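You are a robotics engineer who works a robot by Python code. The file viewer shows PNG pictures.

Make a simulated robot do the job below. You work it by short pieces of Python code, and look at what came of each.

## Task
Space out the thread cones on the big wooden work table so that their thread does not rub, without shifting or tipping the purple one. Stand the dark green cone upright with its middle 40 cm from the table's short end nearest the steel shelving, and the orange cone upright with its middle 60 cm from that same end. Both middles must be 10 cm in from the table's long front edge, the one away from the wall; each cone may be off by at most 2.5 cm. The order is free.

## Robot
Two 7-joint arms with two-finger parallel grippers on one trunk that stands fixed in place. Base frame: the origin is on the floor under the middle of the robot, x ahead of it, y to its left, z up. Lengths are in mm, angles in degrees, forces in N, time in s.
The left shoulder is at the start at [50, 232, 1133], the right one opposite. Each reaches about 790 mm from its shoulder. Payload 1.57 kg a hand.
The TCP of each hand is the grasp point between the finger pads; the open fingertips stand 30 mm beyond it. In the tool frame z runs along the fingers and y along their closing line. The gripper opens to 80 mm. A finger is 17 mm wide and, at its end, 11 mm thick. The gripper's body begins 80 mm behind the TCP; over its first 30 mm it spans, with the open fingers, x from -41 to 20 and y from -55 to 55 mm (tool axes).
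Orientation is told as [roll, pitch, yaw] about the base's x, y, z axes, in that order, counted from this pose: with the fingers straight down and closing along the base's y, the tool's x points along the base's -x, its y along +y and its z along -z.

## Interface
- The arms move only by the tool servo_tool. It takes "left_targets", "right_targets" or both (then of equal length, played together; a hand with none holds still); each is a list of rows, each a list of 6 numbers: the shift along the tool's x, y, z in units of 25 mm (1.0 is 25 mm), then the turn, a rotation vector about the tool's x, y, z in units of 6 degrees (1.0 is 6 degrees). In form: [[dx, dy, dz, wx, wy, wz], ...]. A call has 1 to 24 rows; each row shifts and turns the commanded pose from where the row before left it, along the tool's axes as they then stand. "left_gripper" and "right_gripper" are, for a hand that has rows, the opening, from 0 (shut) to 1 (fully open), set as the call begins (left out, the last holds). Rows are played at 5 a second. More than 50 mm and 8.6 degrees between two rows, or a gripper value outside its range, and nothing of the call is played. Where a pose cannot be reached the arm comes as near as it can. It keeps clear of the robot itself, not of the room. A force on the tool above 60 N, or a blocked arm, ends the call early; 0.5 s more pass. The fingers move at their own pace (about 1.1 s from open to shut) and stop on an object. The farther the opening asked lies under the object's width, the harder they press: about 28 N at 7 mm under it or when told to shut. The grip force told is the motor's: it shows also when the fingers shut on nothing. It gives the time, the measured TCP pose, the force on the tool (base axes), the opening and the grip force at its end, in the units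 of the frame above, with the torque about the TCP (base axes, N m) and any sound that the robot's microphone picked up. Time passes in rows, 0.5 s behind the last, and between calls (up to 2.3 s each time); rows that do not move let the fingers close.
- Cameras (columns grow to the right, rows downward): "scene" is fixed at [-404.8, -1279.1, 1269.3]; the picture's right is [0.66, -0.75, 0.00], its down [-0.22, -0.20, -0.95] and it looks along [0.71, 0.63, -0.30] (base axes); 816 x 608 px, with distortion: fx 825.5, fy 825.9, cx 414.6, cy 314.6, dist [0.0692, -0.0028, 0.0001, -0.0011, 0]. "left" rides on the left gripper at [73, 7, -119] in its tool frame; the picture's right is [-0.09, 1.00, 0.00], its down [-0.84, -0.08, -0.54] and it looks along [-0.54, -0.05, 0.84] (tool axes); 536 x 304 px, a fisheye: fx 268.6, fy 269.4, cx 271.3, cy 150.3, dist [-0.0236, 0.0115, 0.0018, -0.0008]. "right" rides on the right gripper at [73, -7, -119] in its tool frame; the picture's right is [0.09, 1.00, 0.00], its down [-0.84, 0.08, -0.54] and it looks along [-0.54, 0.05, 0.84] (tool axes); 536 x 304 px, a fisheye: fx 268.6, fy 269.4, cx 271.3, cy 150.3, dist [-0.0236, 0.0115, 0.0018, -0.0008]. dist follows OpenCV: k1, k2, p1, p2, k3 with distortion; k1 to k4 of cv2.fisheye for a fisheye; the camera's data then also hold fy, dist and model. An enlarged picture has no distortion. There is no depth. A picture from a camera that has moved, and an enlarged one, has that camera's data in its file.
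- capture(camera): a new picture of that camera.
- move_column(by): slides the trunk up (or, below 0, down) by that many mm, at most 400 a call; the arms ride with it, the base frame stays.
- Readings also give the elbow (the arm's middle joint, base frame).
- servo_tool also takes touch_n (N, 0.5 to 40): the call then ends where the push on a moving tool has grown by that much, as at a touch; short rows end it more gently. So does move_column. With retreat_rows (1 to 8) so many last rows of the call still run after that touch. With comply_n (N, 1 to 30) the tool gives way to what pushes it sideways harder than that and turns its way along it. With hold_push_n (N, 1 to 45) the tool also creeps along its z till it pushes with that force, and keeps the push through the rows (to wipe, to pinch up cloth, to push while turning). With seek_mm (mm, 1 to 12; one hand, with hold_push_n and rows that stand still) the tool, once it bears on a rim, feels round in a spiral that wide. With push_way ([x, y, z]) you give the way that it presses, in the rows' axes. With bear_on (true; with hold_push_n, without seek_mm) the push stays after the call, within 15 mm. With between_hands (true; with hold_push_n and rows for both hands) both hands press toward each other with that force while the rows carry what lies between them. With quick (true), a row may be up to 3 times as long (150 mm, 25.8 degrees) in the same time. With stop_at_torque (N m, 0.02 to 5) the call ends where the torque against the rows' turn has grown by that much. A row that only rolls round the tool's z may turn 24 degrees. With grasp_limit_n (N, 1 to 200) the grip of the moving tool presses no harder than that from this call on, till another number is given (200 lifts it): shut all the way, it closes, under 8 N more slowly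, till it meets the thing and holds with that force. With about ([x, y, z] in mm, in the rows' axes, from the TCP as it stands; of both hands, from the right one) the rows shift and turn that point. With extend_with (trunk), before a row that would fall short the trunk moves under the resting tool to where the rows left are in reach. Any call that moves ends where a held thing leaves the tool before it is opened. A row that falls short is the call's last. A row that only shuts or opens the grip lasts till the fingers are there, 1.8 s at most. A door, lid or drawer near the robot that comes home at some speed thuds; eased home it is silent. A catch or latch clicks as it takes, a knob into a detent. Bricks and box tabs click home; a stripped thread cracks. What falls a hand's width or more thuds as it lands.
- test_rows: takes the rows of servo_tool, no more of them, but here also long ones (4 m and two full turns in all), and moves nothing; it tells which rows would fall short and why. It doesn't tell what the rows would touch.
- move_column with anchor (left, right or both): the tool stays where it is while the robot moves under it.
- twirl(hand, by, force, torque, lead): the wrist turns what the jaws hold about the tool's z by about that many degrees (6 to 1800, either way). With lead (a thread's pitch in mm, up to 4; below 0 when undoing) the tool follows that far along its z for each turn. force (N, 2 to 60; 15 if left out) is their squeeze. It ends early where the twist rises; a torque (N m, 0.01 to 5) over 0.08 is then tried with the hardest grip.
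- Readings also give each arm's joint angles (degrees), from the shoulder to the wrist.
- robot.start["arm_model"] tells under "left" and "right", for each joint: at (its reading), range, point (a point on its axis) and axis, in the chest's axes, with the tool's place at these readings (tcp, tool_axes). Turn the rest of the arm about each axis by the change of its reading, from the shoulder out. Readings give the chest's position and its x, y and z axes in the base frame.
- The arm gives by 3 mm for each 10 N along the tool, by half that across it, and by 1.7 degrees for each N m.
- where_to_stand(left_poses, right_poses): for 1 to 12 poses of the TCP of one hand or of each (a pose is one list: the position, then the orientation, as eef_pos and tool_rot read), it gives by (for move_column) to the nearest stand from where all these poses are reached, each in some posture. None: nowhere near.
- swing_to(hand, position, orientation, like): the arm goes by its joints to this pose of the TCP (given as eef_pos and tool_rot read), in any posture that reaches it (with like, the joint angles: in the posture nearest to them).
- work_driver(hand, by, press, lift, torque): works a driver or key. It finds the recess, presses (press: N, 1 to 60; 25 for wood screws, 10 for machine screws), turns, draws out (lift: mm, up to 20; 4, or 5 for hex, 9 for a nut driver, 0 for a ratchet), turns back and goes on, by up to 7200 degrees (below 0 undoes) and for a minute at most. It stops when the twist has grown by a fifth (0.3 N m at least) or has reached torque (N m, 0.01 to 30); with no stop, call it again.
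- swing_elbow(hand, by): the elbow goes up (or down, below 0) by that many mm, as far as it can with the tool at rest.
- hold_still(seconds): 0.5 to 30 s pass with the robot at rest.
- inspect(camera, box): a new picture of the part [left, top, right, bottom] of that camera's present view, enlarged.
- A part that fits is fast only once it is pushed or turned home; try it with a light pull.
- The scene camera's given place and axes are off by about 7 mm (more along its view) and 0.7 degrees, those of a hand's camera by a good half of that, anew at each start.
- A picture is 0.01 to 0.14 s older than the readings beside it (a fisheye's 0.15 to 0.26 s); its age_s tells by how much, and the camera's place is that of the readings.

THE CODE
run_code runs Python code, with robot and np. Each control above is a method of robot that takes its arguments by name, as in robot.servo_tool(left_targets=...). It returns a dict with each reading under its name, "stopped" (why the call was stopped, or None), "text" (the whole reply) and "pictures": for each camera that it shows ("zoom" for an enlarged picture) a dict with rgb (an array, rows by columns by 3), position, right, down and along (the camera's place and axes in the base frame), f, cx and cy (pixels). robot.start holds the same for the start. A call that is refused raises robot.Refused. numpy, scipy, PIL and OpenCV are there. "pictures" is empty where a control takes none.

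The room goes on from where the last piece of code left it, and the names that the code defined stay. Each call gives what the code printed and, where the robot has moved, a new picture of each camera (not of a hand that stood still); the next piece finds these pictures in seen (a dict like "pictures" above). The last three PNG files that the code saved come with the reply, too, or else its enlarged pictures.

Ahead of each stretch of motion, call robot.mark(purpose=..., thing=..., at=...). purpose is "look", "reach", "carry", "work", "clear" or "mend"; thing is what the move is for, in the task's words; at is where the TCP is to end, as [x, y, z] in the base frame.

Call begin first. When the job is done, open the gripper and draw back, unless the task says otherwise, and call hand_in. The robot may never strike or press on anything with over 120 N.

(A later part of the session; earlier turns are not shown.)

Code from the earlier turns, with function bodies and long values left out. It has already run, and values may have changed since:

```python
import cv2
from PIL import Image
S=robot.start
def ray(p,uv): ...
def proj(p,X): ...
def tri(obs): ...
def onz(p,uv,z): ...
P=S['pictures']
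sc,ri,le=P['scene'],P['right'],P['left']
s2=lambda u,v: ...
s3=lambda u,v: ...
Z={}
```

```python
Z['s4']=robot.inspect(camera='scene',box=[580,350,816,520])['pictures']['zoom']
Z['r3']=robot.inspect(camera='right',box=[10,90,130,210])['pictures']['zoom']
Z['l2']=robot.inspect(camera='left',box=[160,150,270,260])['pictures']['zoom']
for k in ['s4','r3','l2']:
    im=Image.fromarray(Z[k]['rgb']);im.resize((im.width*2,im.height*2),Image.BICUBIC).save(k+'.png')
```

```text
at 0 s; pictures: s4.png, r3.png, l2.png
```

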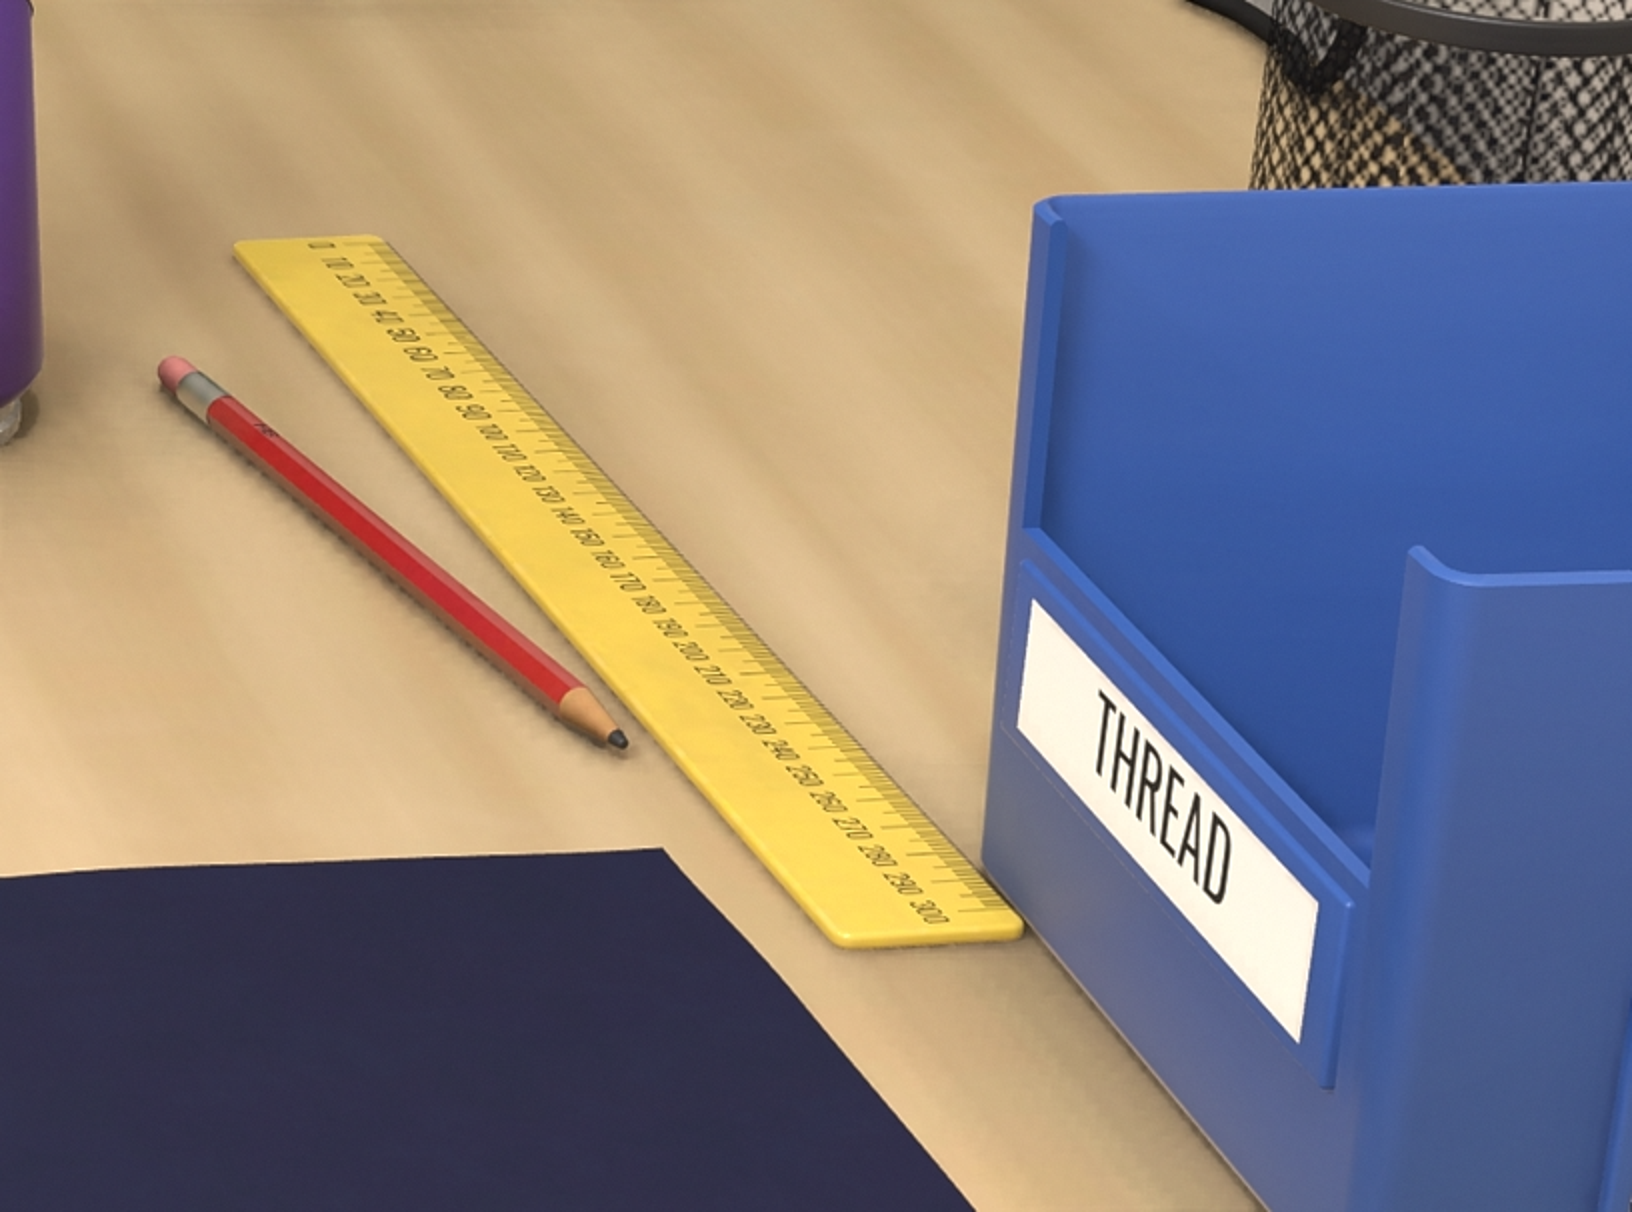

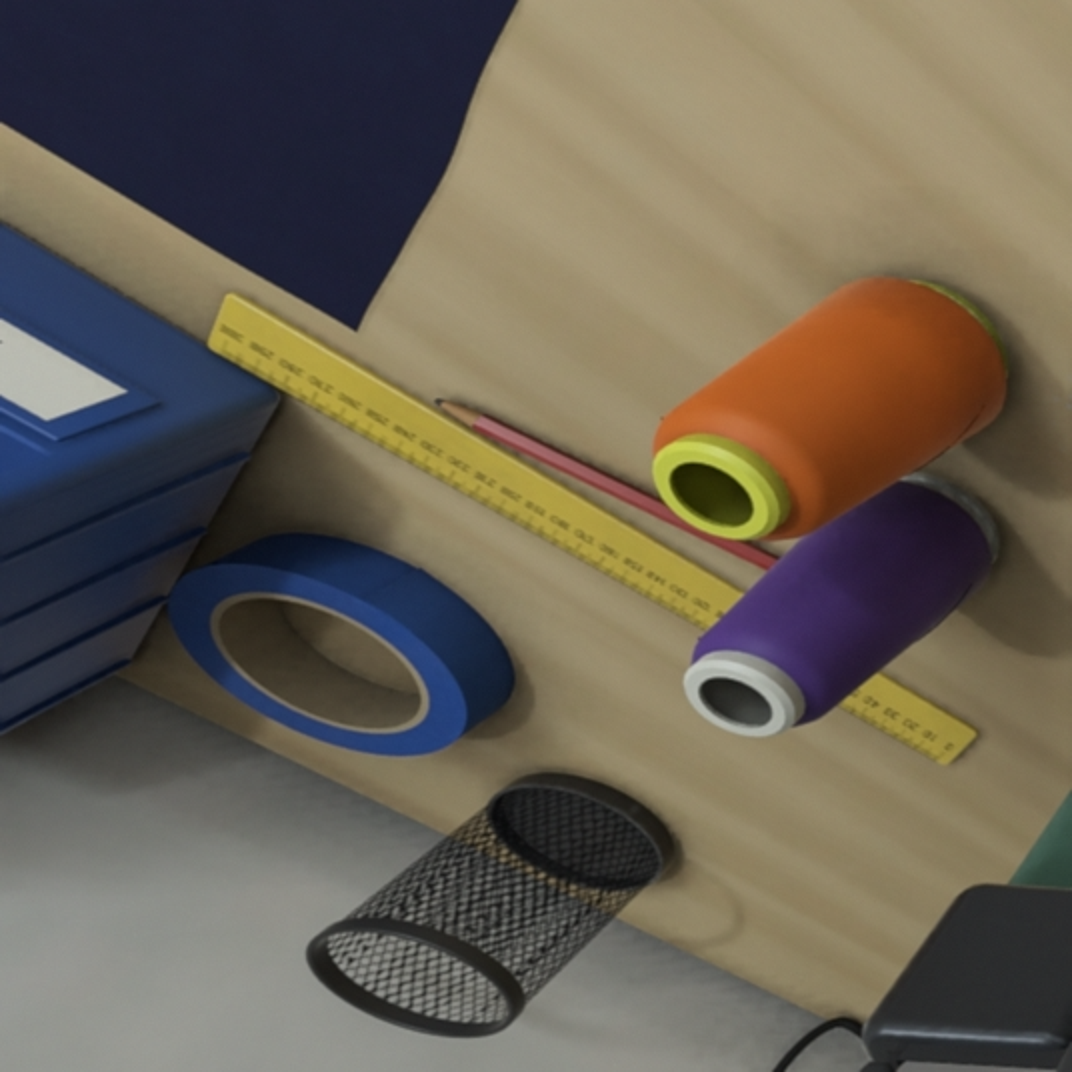

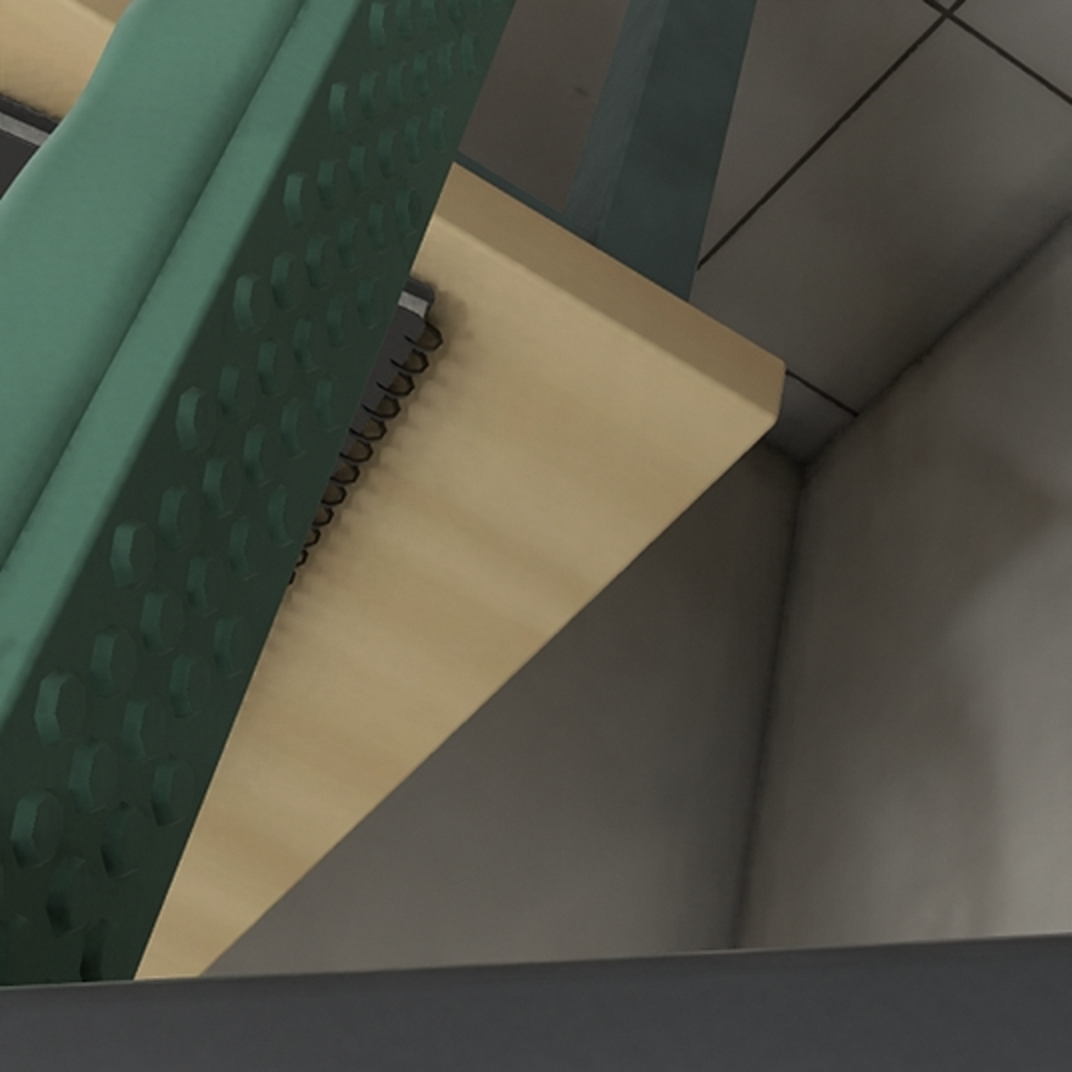

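```python
from scipy.optimize import least_squares
from scipy.spatial.transform import Rotation as Rot
Z['s0']=sc;Z['r0']=ri;Z['l0']=le
R0=np.diag([-1.,1,-1])
def toolR(rpy): return Rot.from_euler('xyz',rpy,degrees=True).as_matrix()@R0
def corr(p,c):
    q=dict(p);M=np.stack([p['right'],p['down'],p['along']],1)
    q['position']=p['position']+M@c[:3]
    M=M@Rot.from_rotvec(np.radians(c[3:])).as_matrix()
    q['right'],q['down'],q['along']=M.T
    return q
OBS={
'corner':[('s2',(85,155)),('r2',s2(979,552)),('l2',s2(778,419))],
'green':[('s1',(292.5,72)),('s2',(606,117)),('l1',s2(519,663))],
'orange':[('s1',(320,233)),('r3',s2(711,494))],
'purple':[('s1',(512,188)),('r3',s2(735,702)),('l1',s2(96,571))],
'nb1':[('s2',(182,284)),('r2',s2(496,243)),('l1',s2(1001,458))],
'nb2':[('s2',(121,182)),('r2',s2(817,474))],
'nb3':[('r2',s2(97,580)),('l1',s2(916,677))],
'ru0':[('s4',s2(230,241)),('r3',s2(979,733))],
'ru1':[('s4',s2(380,234)),('r3',s2(948,766))],
'ru2':[('s4',s2(840,941)),('r3',s2(229,294))],
'cloth':[('s4',s2(663,848)),('r3',s2(357,331))],
'pen':[('s4',s2(624,743)),('r3',s2(436,402))],
'lab1':[('s4',s2(1032,598)),('r3',s2(48,421))],
'lab2':[('s4',s2(1017,727)),('r3',s2(128,391))],
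'm0':[('s4',s2(321,245)),('r3',s2(948,747))],
'm300':[('s4',s2(932,913)),('r3',s2(231,333))],
}
FRONT=[('s2',(104,605)),('s0',s2(785,1210)),('r2',s2(440,0)),('l2',s2(437,215)),('l1',s2(362,0)),('l1',s2(1071,425)),('r1',(414,0))]
END=[('s0',s2(1395,604)),('r2',s2(497,796)),('l2',s2(200,974))]
def tp(h,v,r=S): return np.array(r[h+'_eef_pos'])+toolR(r[h+'_tool_rot'])@np.array(v,float)
KNOWN=[('s3',s2(893,1049),tp('right',[8.5,40,30])),('s3',s2(975,1036),tp('right',[-8.5,40,30])),('s3',s2(1236,1115),tp('right',[8.5,-40,30])),
('s3',s2(305,862),tp('left',[8.5,40,30])),('s3',s2(375,851),tp('left',[-8.5,40,30])),('s3',s2(562,908),tp('left',[8.5,-40,30]))]
ONT={'cloth':(1,1),'ru0':(2.5,1),'ru1':(2,1),'ru2':(2.5,1),'pen':(3.5,1),'m0':(2.5,1),'m300':(2.5,1)}
SAME=[('green','orange'),('green','purple'),('nb1','nb2'),('nb1','nb3')]
def solve(show=True):
    names=list(OBS)
    x0=np.concatenate([np.zeros(18),[-135.]]+[tri([(Z[k],uv) for k,uv in OBS[n]])[0] for n in names])
    loc={}
    def lray(k,uv):
        key=(k,tuple(uv))
        if key not in loc:
            p=Z[k];M=np.stack([p['right'],p['down'],p['along']],1);loc[key]=np.linalg.solve(M,ray(p,uv))
        return loc[key]
    def f(x,lab=False):
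        C={'s':x[:6],'r':x[6:12],'l':x[12:18]};a=np.radians(x[18])
        pts=dict(zip(names,x[19:].reshape(-1,3)))
        Q={k:corr(p,C[k[0]]) for k,p in Z.items()}
        def rr(k,uv):
            q=Q[k];return q['position'],np.stack([q['right'],q['down'],q['along']],1)@lray(k,uv)
        sg={'s':0.0005,'r':0.0018,'l':0.0018}
        r=[];L=[]
        def add(n,v): v=np.atleast_1d(v);r.extend(v);L.append((n,round(float(np.linalg.norm(v)),1)))
        add('ps',C['s']/[5,5,9,.5,.5,.5]);add('pr',C['r']/[2.5,2.5,4,.3,.3,.3]);add('pl',C['l']/[2.5,2.5,4,.3,.3,.3])
        for n in names:
            for k,uv in OBS[n]:
                o,d=rr(k,uv);v=pts[n]-o;add(n+k,np.cross(v/np.linalg.norm(v),d)/sg[k[0]])
        for k,uv,X in KNOWN:
            o,d=rr(k,uv);add('kn'+k,np.cross(X-o,d)/1.5)
        c=pts['corner'];u=np.array([np.cos(a),np.sin(a),0]);w=np.array([-u[1],u[0],0])
        for Ls,e in((FRONT,u),(END,w)):
            for k,uv in Ls:
                o,d=rr(k,uv);n=np.cross(c-o,e);n/=np.linalg.norm(n);add('edge'+k,n@d/(sg[k[0]]*1.5))
        for n,(h,s) in ONT.items(): add('z'+n,(pts[n][2]-c[2]-h)/s)
        for a_,b_ in SAME: add('same',(pts[a_][2]-pts[b_][2])/.7)
        add('ruler',(np.linalg.norm(pts['m0']-pts['m300'])-300)/2)
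        return L if lab else np.array(r)
    s=least_squares(f,x0,loss='soft_l1',f_scale=2)
    x=s.x;pts=dict(zip(names,x[19:].reshape(-1,3)));a=np.radians(x[18])
    u=np.array([np.cos(a),np.sin(a),0]);w=np.array([-u[1],u[0],0])
    sd=np.sqrt(np.diag(np.linalg.inv(s.jac.T@s.jac)))
    if show:
        print(x[:18].reshape(3,6).round(2),x[18]);print([l for l in f(x,True) if l[1]>1.2])
        for i,n in enumerate(names): print(n,pts[n].round(1),'uv',round((pts[n]-pts['corner'])@u,1),round((pts[n]-pts['corner'])@w,1),'sd',sd[19+3*i:22+3*i].round(1))
        print('ruler',np.linalg.norm(pts['m0']-pts['m300']))
    return {'s':x[:6],'r':x[6:12],'l':x[12:18]},pts,u,w
C,pts,U,W=solve()
c0=pts['corner'];TG=c0+400*U+100*W;TO=c0+600*U+100*W;print(TG,TO)
```

```text
[[-3.24 -0.01 -6.11 -0.34 -0.39  0.23]
 [-1.92  0.48  1.63  0.09  0.15 -0.21]
 [ 1.1  -0.66 -0.63  0.2  -0.02 -0.34]] -135.152051430165
[('ps', 1.5), ('pr', 1.3), ('pl', 1.4)]
corner [ 725.7 -164.3  779.4] uv 0.0 0.0 sd [3.1 2.6 2.1]
green [ 623.6 -551.6  897.1] uv 345.5 202.5 sd [2.6 2.5 1.5]
orange [ 465.  -677.5  897.1] uv 546.7 180.0 sd [2.2 2.6 1.5]
purple [ 553.1 -702.3  897.1] uv 501.8 259.7 sd [2.5 2.8 1.5]
nb1 [ 592.5 -351.5  789.9] uv 226.5 38.7 sd [2.3 2.1 1.9]
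nb2 [ 679.9 -233.5  790.3] uv 81.2 16.7 sd [3.  2.6 1.9]
nb3 [ 757.4 -477.2  790. ] uv 198.2 244.1 sd [3.4 2.7 2. ]
ru0 [ 675.5 -712.9  782. ] uv 422.4 353.5 sd [3.1 3.1 2.2]
ru1 [ 701.4 -735.4  781.5] uv 420.0 387.7 sd [3.3 3.2 2.2]
ru2 [ 467.1 -943.9  781.3] uv 733.2 370.3 sd [3.  3.8 2.2]
cloth [ 480.4 -905.9  780. ] uv 697.0 352.7 sd [2.9 3.6 2.2]
pen [ 507.6 -885.5  782.9] uv 663.2 357.5 sd [2.9 3.6 2.1]
lab1 [ 495.1 -959.1  839.6] uv 724.0 400.8 sd [3.1 3.9 2. ]
lab2 [ 494.7 -959.3  815.8] uv 724.4 400.7 sd [3.1 3.9 2.1]
m0 [ 685.6 -729.7  782.4] uv 427.1 372.5 sd [3.  3.3 2.1]
m300 [ 484.6 -952.3  782.1] uv 726.6 388.7 sd [3.1 3.7 2.2]
ruler 299.9248146144275
[ 512.65411642 -517.32129084  779.38355342] [ 370.85795489 -658.3668458   779.38355342]
at 0 s; pictures: none, as the robot has not moved
```

```python
from scipy.spatial.transform import Slerp
def pose(r,h='right'): return np.array(r[h+'_eef_pos'],float),toolR(r[h+'_tool_rot'])
def rows_from(p,R,poses):
    rows=[]
    for q,Q in poses:
        rows.append(list(R.T@(q-p)/25)+list(np.degrees(Rot.from_matrix(R.T@Q).as_rotvec())/6));p,R=q,Q
    return [[float(v) for v in r] for r in rows]
def bez(cp,Ra,Rb,n,rot_end=1.0,ease=True):
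    from math import comb
    cp=np.array(cp,float);m=len(cp)-1;t=np.linspace(0,1,400)
    B=sum(comb(m,i)*((1-t)**(m-i)*t**i)[:,None]*cp[i] for i in range(m+1))
    s=np.r_[0,np.cumsum(np.linalg.norm(np.diff(B,axis=0),axis=1))];s/=s[-1]
    k=np.arange(1,n+1)/n;e=(0.8*(3*k**2-2*k**3)+0.2*k) if ease else k
    sl=Slerp([0,1],Rot.from_matrix([Ra,Rb]))
    return [(np.array([np.interp(x,s,B[:,j]) for j in range(3)]),sl(min(1,x/rot_end)).as_matrix()) for x in e]
def mx(rows): a=np.array(rows);return (np.linalg.norm(a[:,:3],axis=1).max()*25).round(1),(np.linalg.norm(a[:,3:],axis=1).max()*6).round(1)
q=corr(Z['s1'],C['s'])
for nm,(a,b) in {'bottom':((220,500),(402,505)),'upper':((247,275),(391,275)),'cap':((269,245),(370,245)),'foot':((235,540),(384,540))}.items():
    o=q['position'];ax=pts['orange'];e=[]
    for uv in (a,b):
        d=ray(q,uv);t=((ax-o)[:2]@d[:2])/(d[:2]@d[:2]);e.append(o+t*d)
    print(nm,np.linalg.norm((e[0]-e[1])[:2]).round(1),((e[0]+e[1])/2).round(1))
qs=corr(sc,C['s'])
for nm,uv in {'fan':s2(1238,650),'clothL':s2(834,968)}.items():
    X=onz(qs,uv,781);print(nm,X.round(),(X-c0)@U,(X-c0)@W)
ZG=862
p0,Rs=pose(S)
for tilt in (30,35,40):
    Rg=toolR([0,-tilt,-30]);Ro=toolR([0,-tilt,-35])
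    g=np.r_[pts['green'][:2],ZG];o=np.r_[pts['orange'][:2],ZG];tg=np.r_[TG[:2],ZG];to=np.r_[TO[:2],ZG]
    ps=[(g-100*Rg[:,2],Rg),(g,Rg),(g+[0,0,30],Rg),(tg+[0,0,30],Rg),(tg,Rg),(tg-110*Rg[:,2],Rg),(o-110*Ro[:,2],Ro),(o,Ro),(o+[0,0,30],Ro),(to,Ro),(to-150*Ro[:,2],Ro)]
    print(tilt,robot.test_rows(right_targets=rows_from(p0,Rs,ps))['text'])
```

```text
bottom 66.4 [ 464.1 -678.   792.6]
upper 51.2 [ 464.5 -677.9  881.4]
cap 35.8 [ 464.7 -677.6  892.7]
foot 54.5 [ 464.3 -677.7  777.3]
fan [ 940. -580.  781.] 141.1088728653906 445.5922576156331
clothL [ 243. -694.  781.] 715.9292305002994 35.03217759614018
30 right hand would fall short: row 2, 3 (row 2: joint 1, 2 at its end (1 is at the shoulder); short by 38.0 mm and 0.0 degrees; another posture of the arm reaches the last pose; with extend_with the robot looks for a place from which the rows are in reach)
35 right hand would fall short: row 2, 3 (row 2: joint 1 at its end (1 is at the shoulder); short by 28.0 mm and 0.0 degrees; another posture of the arm reaches the last pose; with extend_with the robot looks for a place from which the rows are in reach)
40 right hand would fall short: row 2 (row 2: joint 1 at its end (1 is at the shoulder); short by 23.0 mm and 0.0 degrees; another posture of the arm reaches the last pose; with extend_with the robot looks for a place from which the rows are in reach)
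at 0 s; pictures: scene
```

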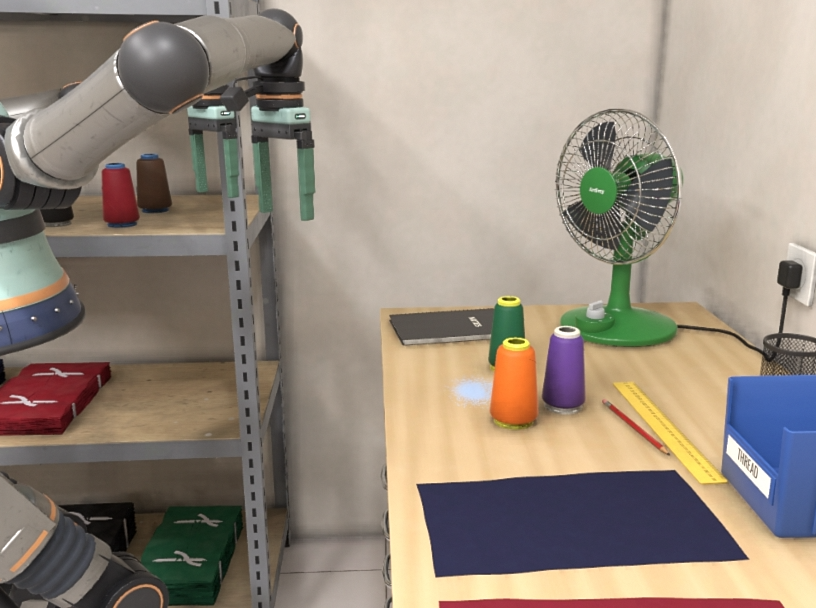

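```python
AM=S['arm_model']['right'];chest=np.array(S['chest position'])
lim=np.array(AM['range'])
def fk(q,ch=None):
    ch=chest if ch is None else ch
    R=np.eye(3);t=np.zeros(3);Ps=[]
    for i in range(7):
        a=np.array(AM['axis'][i]);p=np.array(AM['point'][i]);Ps.append(R@p+t+ch)
        Ri=Rot.from_rotvec(a/np.linalg.norm(a)*np.radians(q[i]-AM['at'][i])).as_matrix()
        t=t+R@(p-Ri@p);R=R@Ri
    return R@np.array(AM['tcp'])+t+ch,R@np.array(AM['tool_axes']).T,np.array(Ps)
def ik(p,R,q0,w=0.01):
    def f(q):
        a,B,_=fk(q);return np.r_[a-p,200*Rot.from_matrix(R.T@B).as_rotvec(),w*(q-q0)]
    s=least_squares(f,np.clip(q0,lim[:,0]+3.1,lim[:,1]-3.1),bounds=(lim[:,0]+3,lim[:,1]-3),max_nfev=60)
    return s.x,np.linalg.norm(s.fun[:6])
qS=np.array(S['right_joint angles'])
for tilt,yaw in ((40,-30),(50,-30),(55,-20),(45,-15),(45,0),(50,-10),(40,-10)):
    Rg=toolR([0,-tilt,yaw])
    qq,e=ik(g,Rg,qS);print(tilt,yaw,qq.round(),round(e,1),fk(qq)[2][3].round())
    ps=bez([p0,p0+[40,-30,-10],g-140*Rg[:,2],g],Rs,Rg,20,0.7)
    print('   ',robot.test_rows(right_targets=rows_from(p0,Rs,ps))['text'])
Rg=toolR([0,-40,-30])
for q0 in ([40,60,0,60,0,30,-100],[80,45,-60,60,0,30,-100],[60,50,-30,60,-60,30,-150],[60,50,60,60,-60,30,-150]):
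    qq,e=ik(g,Rg,np.array(q0,float));print(qq.round(),round(e,1),fk(qq)[2][3].round())
```

```text
40 -30 [ -63.  144.    0.   68.  -74.    9. -119.] 33.4 [ 270. -405. 1223.]
    right hand would fall short: row 18, 19, 20 (row 18: joint 1 at its end (1 is at the shoulder); short by 4.0 mm and 0.0 degrees; another posture of the arm reaches the last pose; with extend_with the robot looks for a place from which the rows are in reach)
50 -30 [ -63.  143.    0.   73. -148.   12.  -45.] 32.2 [ 268. -408. 1222.]
    right hand would fall short: row 19, 20 (row 19: joint 1, 2 at its end (1 is at the shoulder); short by 12.0 mm and 0.0 degrees; another posture of the arm reaches the last pose; with extend_with the robot looks for a place from which the rows are in reach)
55 -20 [ -63.  135.    7.   73. -161.   11.  -50.] 35.5 [ 246. -437. 1211.]
    right hand would fall short: row 18, 19, 20 (row 18: joint 1, 5 at its end (1 is at the shoulder); short by 14.0 mm and 0.0 degrees; another posture of the arm reaches the last pose; with extend_with the robot looks for a place from which the rows are in reach)
45 -15 [ -63.  140.   -0.   69. -103.   -2. -104.] 30.8 [ 258. -423. 1217.]
    right hand would fall short: row 18, 19, 20 (row 18: joint 1 at its end (1 is at the shoulder); short by 5.0 mm and 0.0 degrees; another posture of the arm reaches the last pose; with extend_with the robot looks for a place from which the rows are in reach)
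45 0 [  87.   62. -114.   61.  -90.   19. -169.] 27.4 [ 204. -482. 1117.]
    right hand would fall short: row 14, 15, 16, 17, 19 (row 14: joint 7 at its end (1 is at the shoulder); short by 18.0 mm and 1.0 degrees; another posture of the arm reaches the last pose; with extend_with the robot looks for a place from which the rows are in reach)
50 -10 [ -63.  137.   -0.   70.  -74.   -8. -139.] 32.1 [ 251. -432. 1213.]
    right hand would fall short: row 19, 20 (row 19: joint 1 at its end (1 is at the shoulder); short by 13.0 mm and 0.0 degrees; another posture of the arm reaches the last pose; with extend_with the robot looks for a place from which the rows are in reach)
40 -10 [ -63.  135.    8.   68.  -49.    6. -169.] 37.0 [ 247. -437. 1211.]
    right hand would fall short: row 17, 18, 19, 20 (row 17: joint 1, 7 at its end (1 is at the shoulder); short by 9.0 mm and 0.0 degrees; another posture of the arm reaches the last pose; with extend_with the robot looks for a place from which the rows are in reach)
[ 51.  15.  33.  54. -13. -65.  -8.] 0.0 [ 279. -320.  970.]
[  80.   55.  -98.   54. -114.   41. -135.] 0.1 [ 232. -461. 1099.]
[  63.   53.  -63.   54. -129.   51. -143.] 0.0 [ 224. -456. 1054.]
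[  48.   40.  -18.   54. -153.   61. -158.] 0.0 [ 231. -417.  993.]
at 0 s; pictures: scene
```

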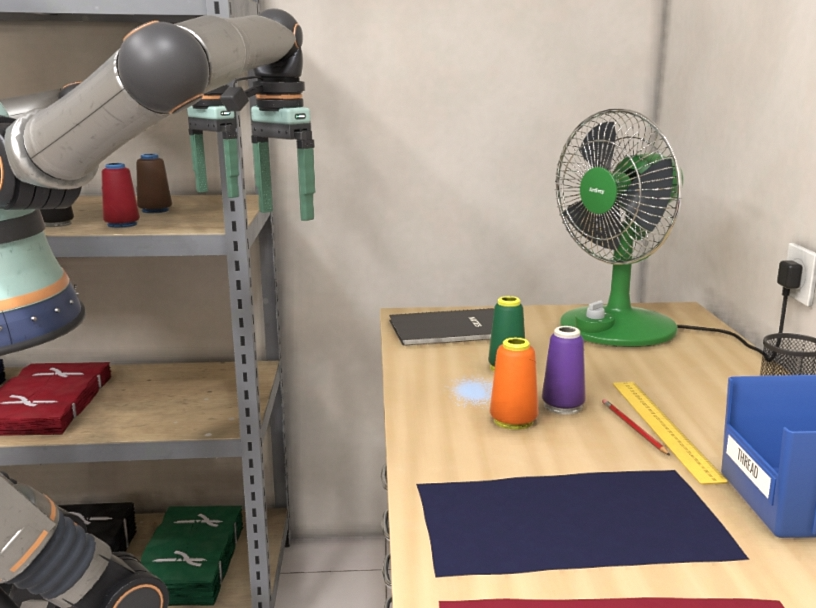

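```python
Rg=toolR([0,-35,-32]);pre=g-115*Rg[:,2]
print(pre)
for q0 in ([20,70,0,80,-110,50,-150],[40,70,-30,80,-110,50,-150],[60,70,-60,80,-110,50,-150],[80,70,-90,80,-110,50,-150]):
    qq,e=ik(pre,Rg,np.array(q0,float));print(qq.round(),round(e,1),fk(qq)[2][3].round())
    for s in np.linspace(0,1,6):
        a,B,Ps=fk(qS+(qq-qS)*s);d=(pre-p0)/np.linalg.norm(pre-p0)
        print('    ',a.round(),'dev',np.linalg.norm(np.cross(a-p0,d)).round(),Rot.from_matrix(B@R0).as_euler('xyz',degrees=True).round(),Ps[3].round())
    q2=qq
    for pp in (g,tg,tg-120*Rg[:,2],o-120*Rg[:,2],o,to,to-150*Rg[:,2]):
        q2,e=ik(pp,Rg,q2);print('      ->',q2.round(),round(e,1),fk(q2)[2][3].round())
print('post',tri([(sc,s2(497,490)),(ri,s3(1445,607))]))
```

```text
[ 567.63424269 -516.64366211  956.20248509]
[  49.   54.  -25.   79. -141.   84. -145.] 0.0 [ 198. -464. 1029.]
     [ 331. -369. 1082.] dev 1.0 [ 0. -0. -0.] [  79. -498. 1256.]
     [ 372. -447. 1071.] dev 50.0 [  2. -12. -13.] [  62. -519. 1199.]
     [ 407. -509. 1040.] dev 82.0 [  5. -20. -24.] [  68. -526. 1139.]
     [ 448. -543.  999.] dev 86.0 [  7. -24. -32.] [  96. -519. 1085.]
     [ 502. -544.  965.] dev 59.0 [  5. -29. -35.] [ 142. -498. 1047.]
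     [ 568. -517.  956.] dev 0.0 [  0. -35. -32.] [ 198. -464. 1029.]
      -> [  55.   42.  -30.   48. -145.   63. -156.] 0.0 [ 244. -422. 1019.]
      -> [  28.   64.  -26.   91. -138.   69. -133.] 0.0 [ 128. -493. 1021.]
      -> [  26.   81.  -20.  113. -125.   79. -122.] 0.0 [  89. -521. 1093.]
      -> [  -5.   64.   34.   93. -129.   83. -163.] 0.0 [  56. -502. 1014.]
      -> [  16.   62.    5.   67. -130.   64. -169.] 0.0 [ 106. -492. 1005.]
      -> [ -18.   54.   38.   91. -131.   70. -169.] 0.0 [  15. -478.  974.]
      -> [ -23.   51.   64.  114. -126.   98. -168.] 0.0 [ -10. -473.  974.]
[  57.   60.  -41.   79. -133.   79. -139.] 0.0 [ 190. -480. 1058.]
     [ 331. -369. 1082.] dev 1.0 [ 0. -0. -0.] [  79. -498. 1256.]
     [ 369. -446. 1067.] dev 49.0 [  3. -11. -15.] [  60. -518. 1205.]
     [ 403. -505. 1033.] dev 79.0 [  6. -18. -26.] [  64. -526. 1150.]
     [ 445. -537.  991.] dev 83.0 [  7. -22. -34.] [  91. -522. 1102.]
     [ 500. -539.  959.] dev 57.0 [  6. -27. -36.] [ 136. -507. 1069.]
     [ 568. -517.  956.] dev 0.0 [  0. -35. -32.] [ 190. -480. 1058.]
      -> [  59.   46.  -44.   48. -136.   60. -151.] 0.0 [ 241. -434. 1036.]
      -> [  40.   71.  -46.   91. -132.   63. -126.] 0.0 [ 131. -505. 1058.]
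      -> [  44.   85.  -41.  113. -123.   76. -119.] 0.0 [  88. -524. 1114.]
      -> [  45.  102.  -54.   93. -101.   51. -147.] 0.0 [  27. -524. 1172.]
      -> [  45.   81.  -57.   67. -105.   44. -157.] 0.0 [ 100. -520. 1097.]
      -> [  41.  102.  -71.   91. -104.   30. -143.] 0.0 [  27. -524. 1169.]
      -> [  48.  127.  -66.  114.  -91.   39. -147.] 0.0 [ -66. -478. 1248.]
[  70.   65.  -62.   79. -125.   72. -134.] 0.0 [ 184. -491. 1093.]
     [ 331. -369. 1082.] dev 1.0 [ 0. -0. -0.] [  79. -498. 1256.]
     [ 365. -446. 1062.] dev 49.0 [  4. -10. -16.] [  56. -517. 1208.]
     [ 398. -502. 1023.] dev 78.0 [  8. -15. -29.] [  59. -526. 1157.]
     [ 441. -529.  978.] dev 80.0 [  9. -19. -36.] [  87. -524. 1115.]
     [ 499. -530.  950.] dev 55.0 [  7. -25. -37.] [ 132. -512. 1092.]
     [ 568. -517.  956.] dev 0.0 [  0. -35. -32.] [ 184. -491. 1093.]
      -> [  67.   50.  -64.   48. -125.   55. -146.] 0.0 [ 240. -445. 1060.]
      -> [  56.   74.  -67.   91. -129.   59. -122.] 0.0 [ 135. -510. 1085.]
      -> [  62.   86.  -61.  113. -122.   74. -118.] 0.0 [  87. -524. 1124.]
      -> [  63.  100.  -67.   93. -103.   54. -148.] 0.0 [  24. -525. 1155.]
      -> [  57.   82.  -71.   67. -103.   42. -156.] 0.0 [ 102. -521. 1106.]
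      -> [  53.  101.  -80.   91. -105.   32. -144.] 0.0 [  21. -525. 1158.]
      -> [  58.  125.  -70.  114.  -95.   45. -148.] 0.0 [ -76. -485. 1220.]
[  88.   67.  -88.   79. -117.   66. -130.] 0.0 [ 183. -495. 1129.]
     [ 331. -369. 1082.] dev 1.0 [ 0. -0. -0.] [  79. -498. 1256.]
     [ 362. -446. 1056.] dev 50.0 [  6.  -9. -19.] [  52. -517. 1209.]
     [ 394. -497. 1008.] dev 78.0 [ 11. -13. -32.] [  55. -526. 1159.]
     [ 441. -516.  959.] dev 78.0 [ 12. -16. -38.] [  86. -524. 1121.]
     [ 501. -515.  935.] dev 54.0 [  9. -23. -38.] [ 134. -514. 1110.]
     [ 568. -517.  956.] dev 0.0 [  0. -35. -32.] [ 183. -495. 1129.]
      -> [  77.   51.  -87.   48. -112.   49. -142.] 0.0 [ 244. -449. 1089.]
      -> [  74.   75.  -89.   91. -126.   55. -118.] 0.0 [ 140. -511. 1107.]
      -> [  82.   86.  -82.  113. -121.   73. -117.] 0.0 [  87. -524. 1131.]
      -> [  83.   99.  -84.   93. -106.   58. -149.] 0.0 [  24. -526. 1139.]
      -> [  72.   82.  -90.   67. -100.   40. -155.] 0.0 [ 105. -521. 1115.]
      -> [  70.  101.  -94.   91. -107.   36. -146.] 0.0 [  15. -525. 1144.]
      -> [  73.  122.  -77.  114.  -99.   54. -149.] 0.0 [ -83. -492. 1180.]
post (array([514.8,  -5.2, 938.1]), array([29.7, 29.7]))
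at 0 s; pictures: none, as the robot has not moved
```

```python
L=lambda v:[round(float(x),1) for x in v]
robot.mark(purpose='reach',thing='dark green cone',at=L(g))
r=robot.swing_to(hand='right',position=L(pre),orientation=[0,-35,-32],like=[62,62,-50,79,-130,76,-137])
print(r['text'])
```

```text
clock: 2.9
left_eef_pos: [430.4, -63.6, 1065.9]
left_tool_rot: [0.0, -0.1, 0.0]
left_ft_force: [-0.1, -0.6, 0.6]
left_wrist_torque: [0.0, -0.02, -0.01]
left_gripper_width: 80.0
left_grip_force: 0.0
left_joint angles: [96.7, -5.3, -69.4, 67.7, 88.7, -111.0, 74.0]
left_elbow: [341.3, 182.7, 1174.0]
right_eef_pos: [568.5, -517.0, 955.6]
right_tool_rot: [-0.3, -35.1, -31.8]
right_ft_force: [0.1, 0.0, 0.2]
right_wrist_torque: [0.02, 0.04, -0.03]
right_gripper_width: 79.9
right_grip_force: 0.1
right_joint angles: [62.0, 62.7, -50.1, 79.7, -129.1, 76.0, -136.5]
right_elbow: [188.8, -486.8, 1075.0]
trunk travel left (down, up): [-301.0, 141.0]
chest position: [-1.0, 0.3, 1133.4]
chest axes: [[1.0, 0.0, 0.0], [0.0, 1.0, 0.0], [0.0, 0.0, 1.0]]
at 3 s; pictures: scene, right
```

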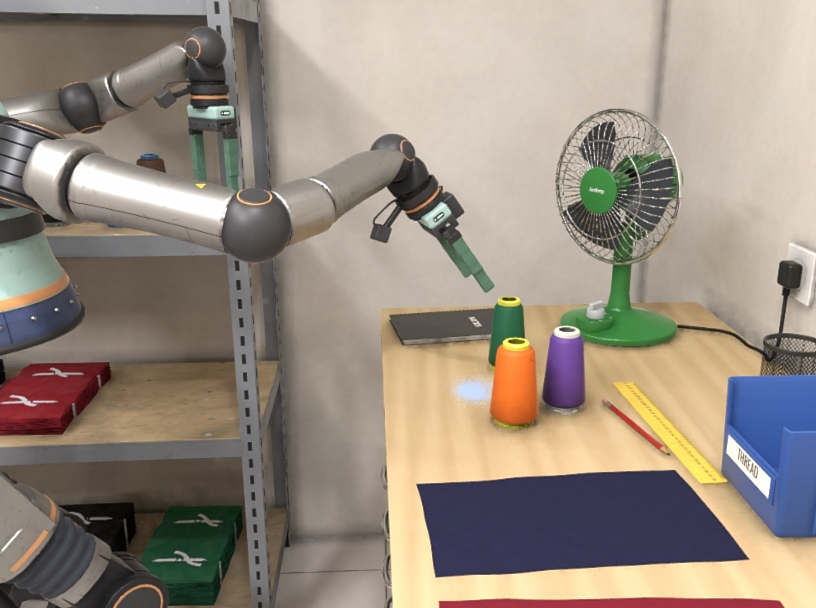

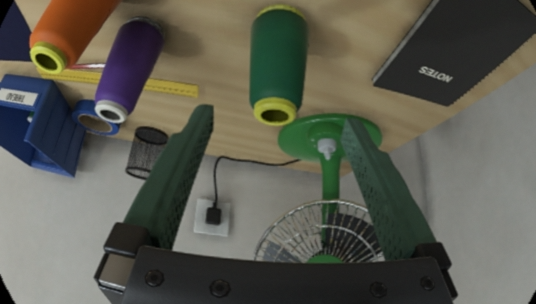

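```python
r1=r
Z['r4']=robot.inspect(camera='right',box=[210,0,350,140])['pictures']['zoom']
Z['r5']=robot.inspect(camera='right',box=[20,10,210,140])['pictures']['zoom']
Z['s5']=robot.inspect(camera='scene',box=[360,190,560,340])['pictures']['zoom']
def overlay(k,cones,extra=(),name=None,p=None,s=2):
    p=Z[k] if p is None else p
    q=corr(p,C[k[0]]);im=cv2.resize(p['rgb'],None,fx=s,fy=s,interpolation=cv2.INTER_CUBIC)
    a=np.linspace(0,2*np.pi,40)
    def dot(X,col,rad=1):
        if (np.array(X)-q['position'])@q['along']<20: return
        u=(proj(q,X)+.5)*s-.5
        if np.all(np.abs(u)<5000): cv2.circle(im,(int(round(u[0])),int(round(u[1]))),rad,col,-1)
    for c in cones:
        dot(c,(255,0,0),3)
        for rad,dz in ((18,-3),(33,-105),(27,-117.5)):
            for t in a: dot(c+[rad*np.cos(t),rad*np.sin(t),dz],(255,255,255))
    for X in extra: dot(X,(255,0,255),3)
    Image.fromarray(im).save((name or k)+'.png')
cones=[pts[n] for n in ('green','orange','purple')]
overlay('r4',cones);overlay('r5',cones,[pts['ru0'],pts['ru1']])
overlay('s5',cones,[tp('right',[x,y,30],r1) for x in (8.5,-8.5) for y in (40,-40)])
```

```text
at 3 s; pictures: r4.png, r5.png, s5.png
```

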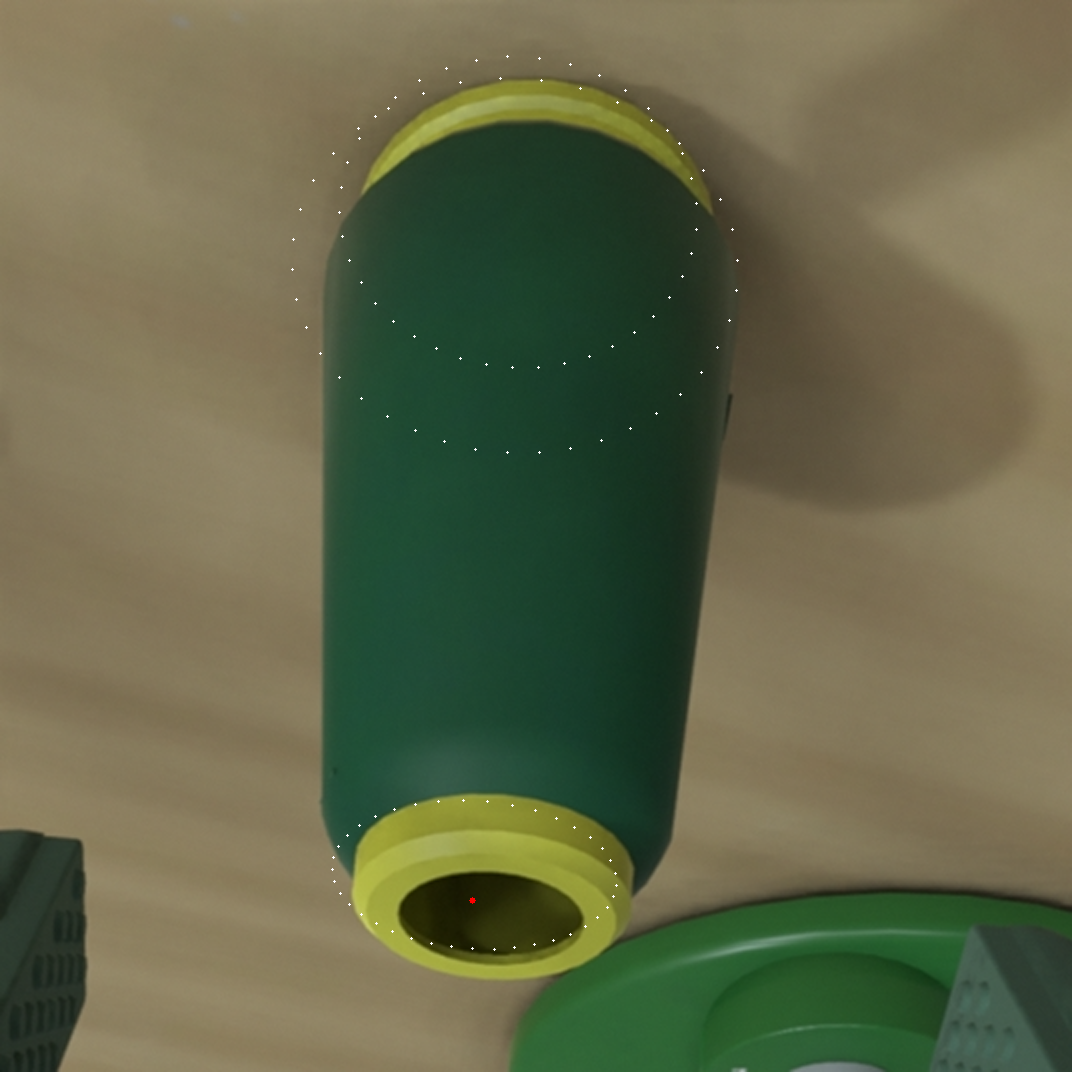

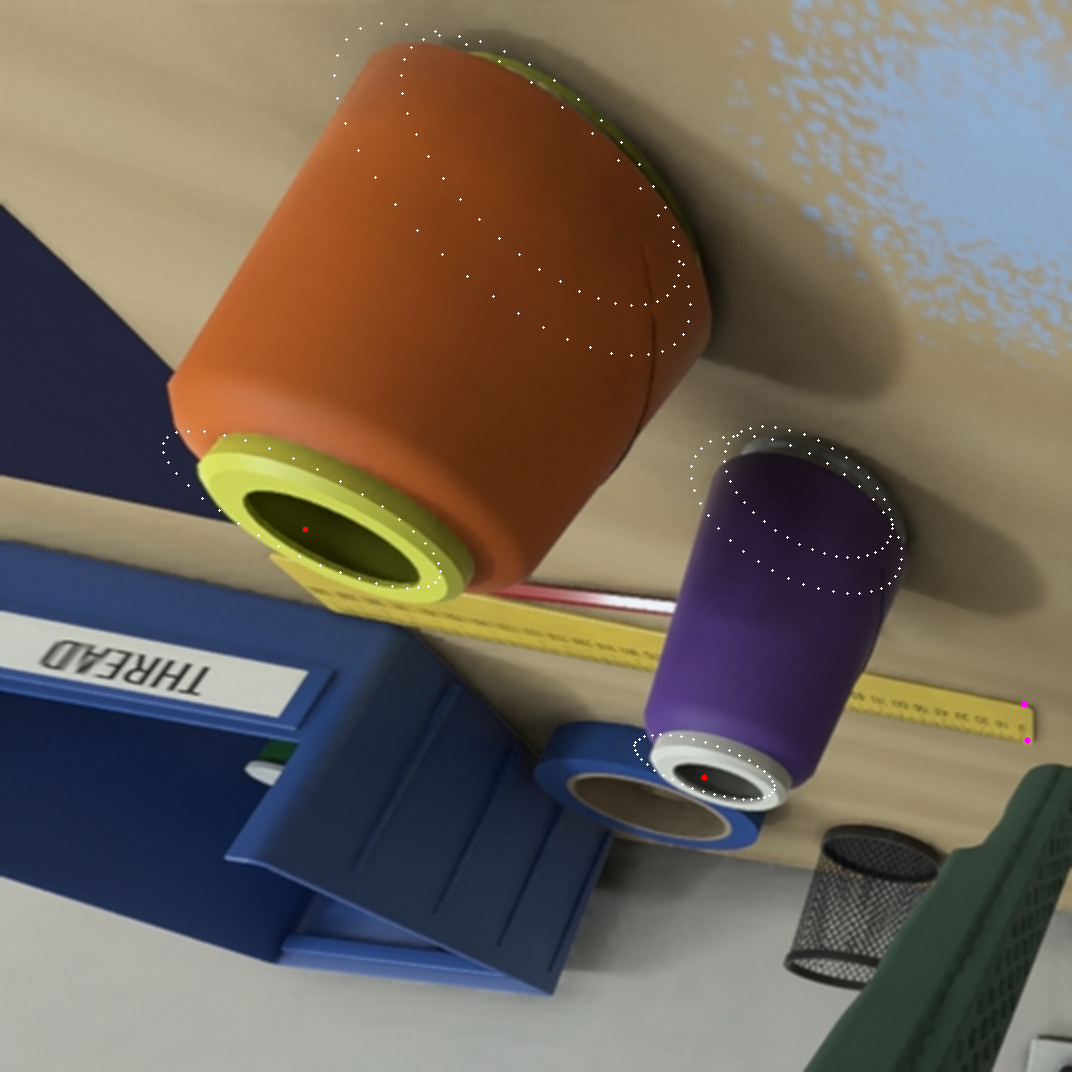

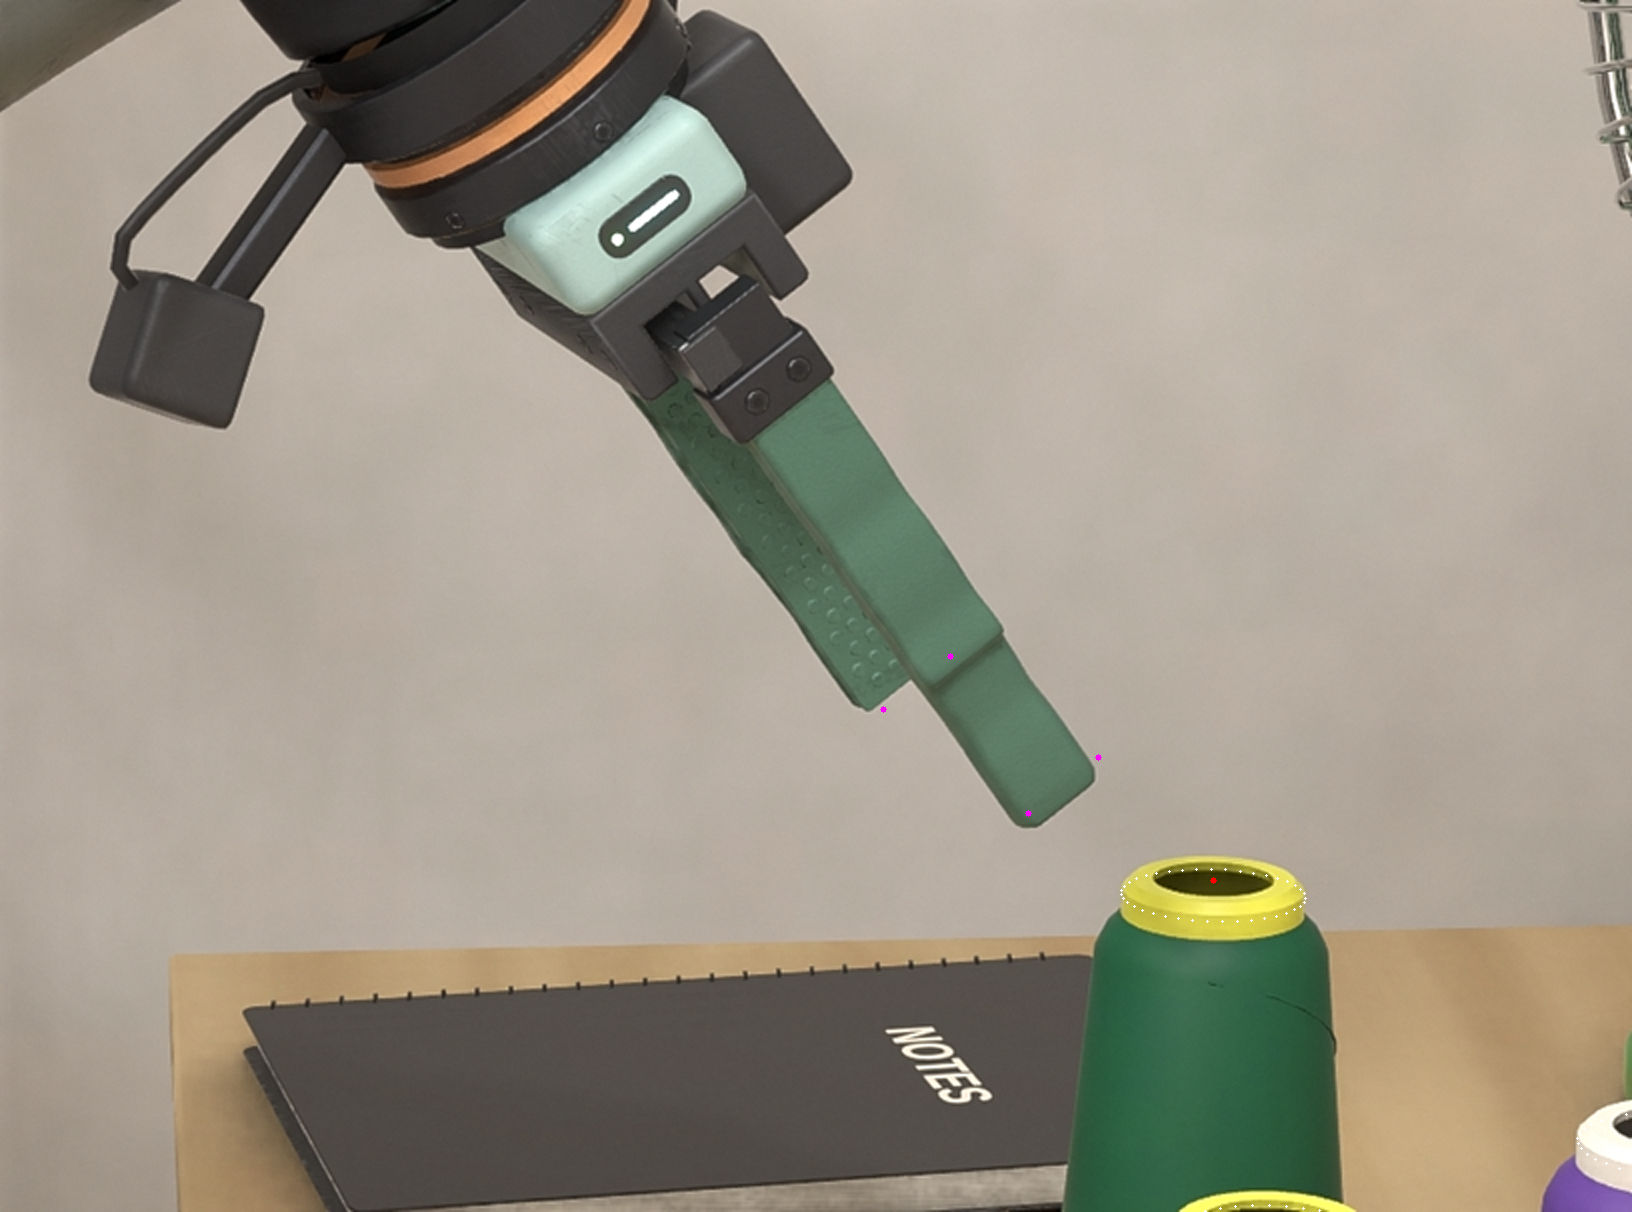

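```python
OBS['green'].append(('r4',s2(490,917)));OBS['orange'].append(('r5',s2(333,541)));OBS['purple'].append(('r5',s2(718,782)))
OBS['ru0'].append(('r5',s2(1033,707)));OBS['ru1'].append(('r5',s2(1035,742)));OBS['ru2'].append(('r5',s2(268,556)));OBS['lab1'].append(('r5',s2(279,716)));OBS['lab2'].append(('r5',s2(308,671)))
KNOWN.append(('s5',s2(868,712),tp('right',[8.5,40,30],r1)))
C,pts,U,W=solve()
c0=pts['corner'];TG=c0+400*U+100*W;TO=c0+600*U+100*W;print(TG,TO)
print('finger check',[( (proj(corr(Z['r4'],C['r']),tp('right',[8.5,y,30],r1))+.5)*2).round() for y in (-40,40)])
g=np.r_[pts['green'][:2],c0[2]+84]
p,R=pose(r1)
ps=bez([p,g-60*Rg[:,2],g],R,Rg,7);rows=rows_from(p,R,ps);print(g,mx(rows),robot.test_rows(right_targets=rows)['text'])
```

```text
[[  0.7   -0.83 -15.08  -0.38  -0.44   0.06]
 [ -4.66   0.21   0.74  -0.06   0.25  -0.45]
 [  1.48  -0.09  -1.07   0.14  -0.    -0.49]] -135.03455777449025
[('ps', 2.1), ('pr', 2.5), ('pl', 1.8)]
corner [ 728.5 -164.1  778.6] uv 0.0 0.0 sd [2.3 1.8 1.4]
green [ 627.  -553.6  897.3] uv 347.1 203.8 sd [1.6 1.1 1. ]
orange [ 467.4 -680.7  897.3] uv 549.8 181.0 sd [1.2 1.2 1. ]
purple [ 556.3 -705.4  897.3] uv 504.4 261.3 sd [1.3 1.3 1. ]
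nb1 [ 595.  -352.7  788.9] uv 227.8 39.1 sd [1.6 1.3 1.4]
nb2 [ 682.6 -233.7  789.2] uv 81.7 16.8 sd [2.4 2.  1.4]
nb3 [ 761.7 -478.9  789. ] uv 198.9 246.2 sd [2.6 1.7 1.5]
ru0 [ 680.6 -715.8  781.1] uv 423.8 356.5 sd [1.6 1.4 1.5]
ru1 [ 706.8 -738.2  780.5] uv 421.1 390.9 sd [1.7 1.5 1.5]
ru2 [ 471.7 -948.9  780.6] uv 736.3 373.8 sd [1.2 1.8 1.5]
cloth [ 484.5 -910.7  779.2] uv 700.3 355.8 sd [1.6 1.7 1.5]
pen [ 511.8 -890.1  782.3] uv 666.4 360.5 sd [1.6 1.7 1.5]
lab1 [ 499.7 -964.   839.4] uv 727.2 404.3 sd [1.2 1.9 1.3]
lab2 [ 499.5 -964.2  815.3] uv 727.5 404.3 sd [1.2 1.9 1.4]
m0 [ 690.1 -733.1  781.9] uv 429.3 375.4 sd [1.8 1.6 1.5]
m300 [ 489.3 -957.3  781.3] uv 729.8 392.2 sd [1.6 1.8 1.5]
ruler 300.97334570086525
[ 516.16889568 -517.51047813  778.62177233] [ 374.66226731 -658.84651079  778.62177233]
finger check [array([ 92., 836.]), array([962., 917.])]
[ 627.00007123 -553.58116261  862.62177233] (np.float64(23.0), np.float64(0.1)) every row is in reach
at 3 s; pictures: scene
```

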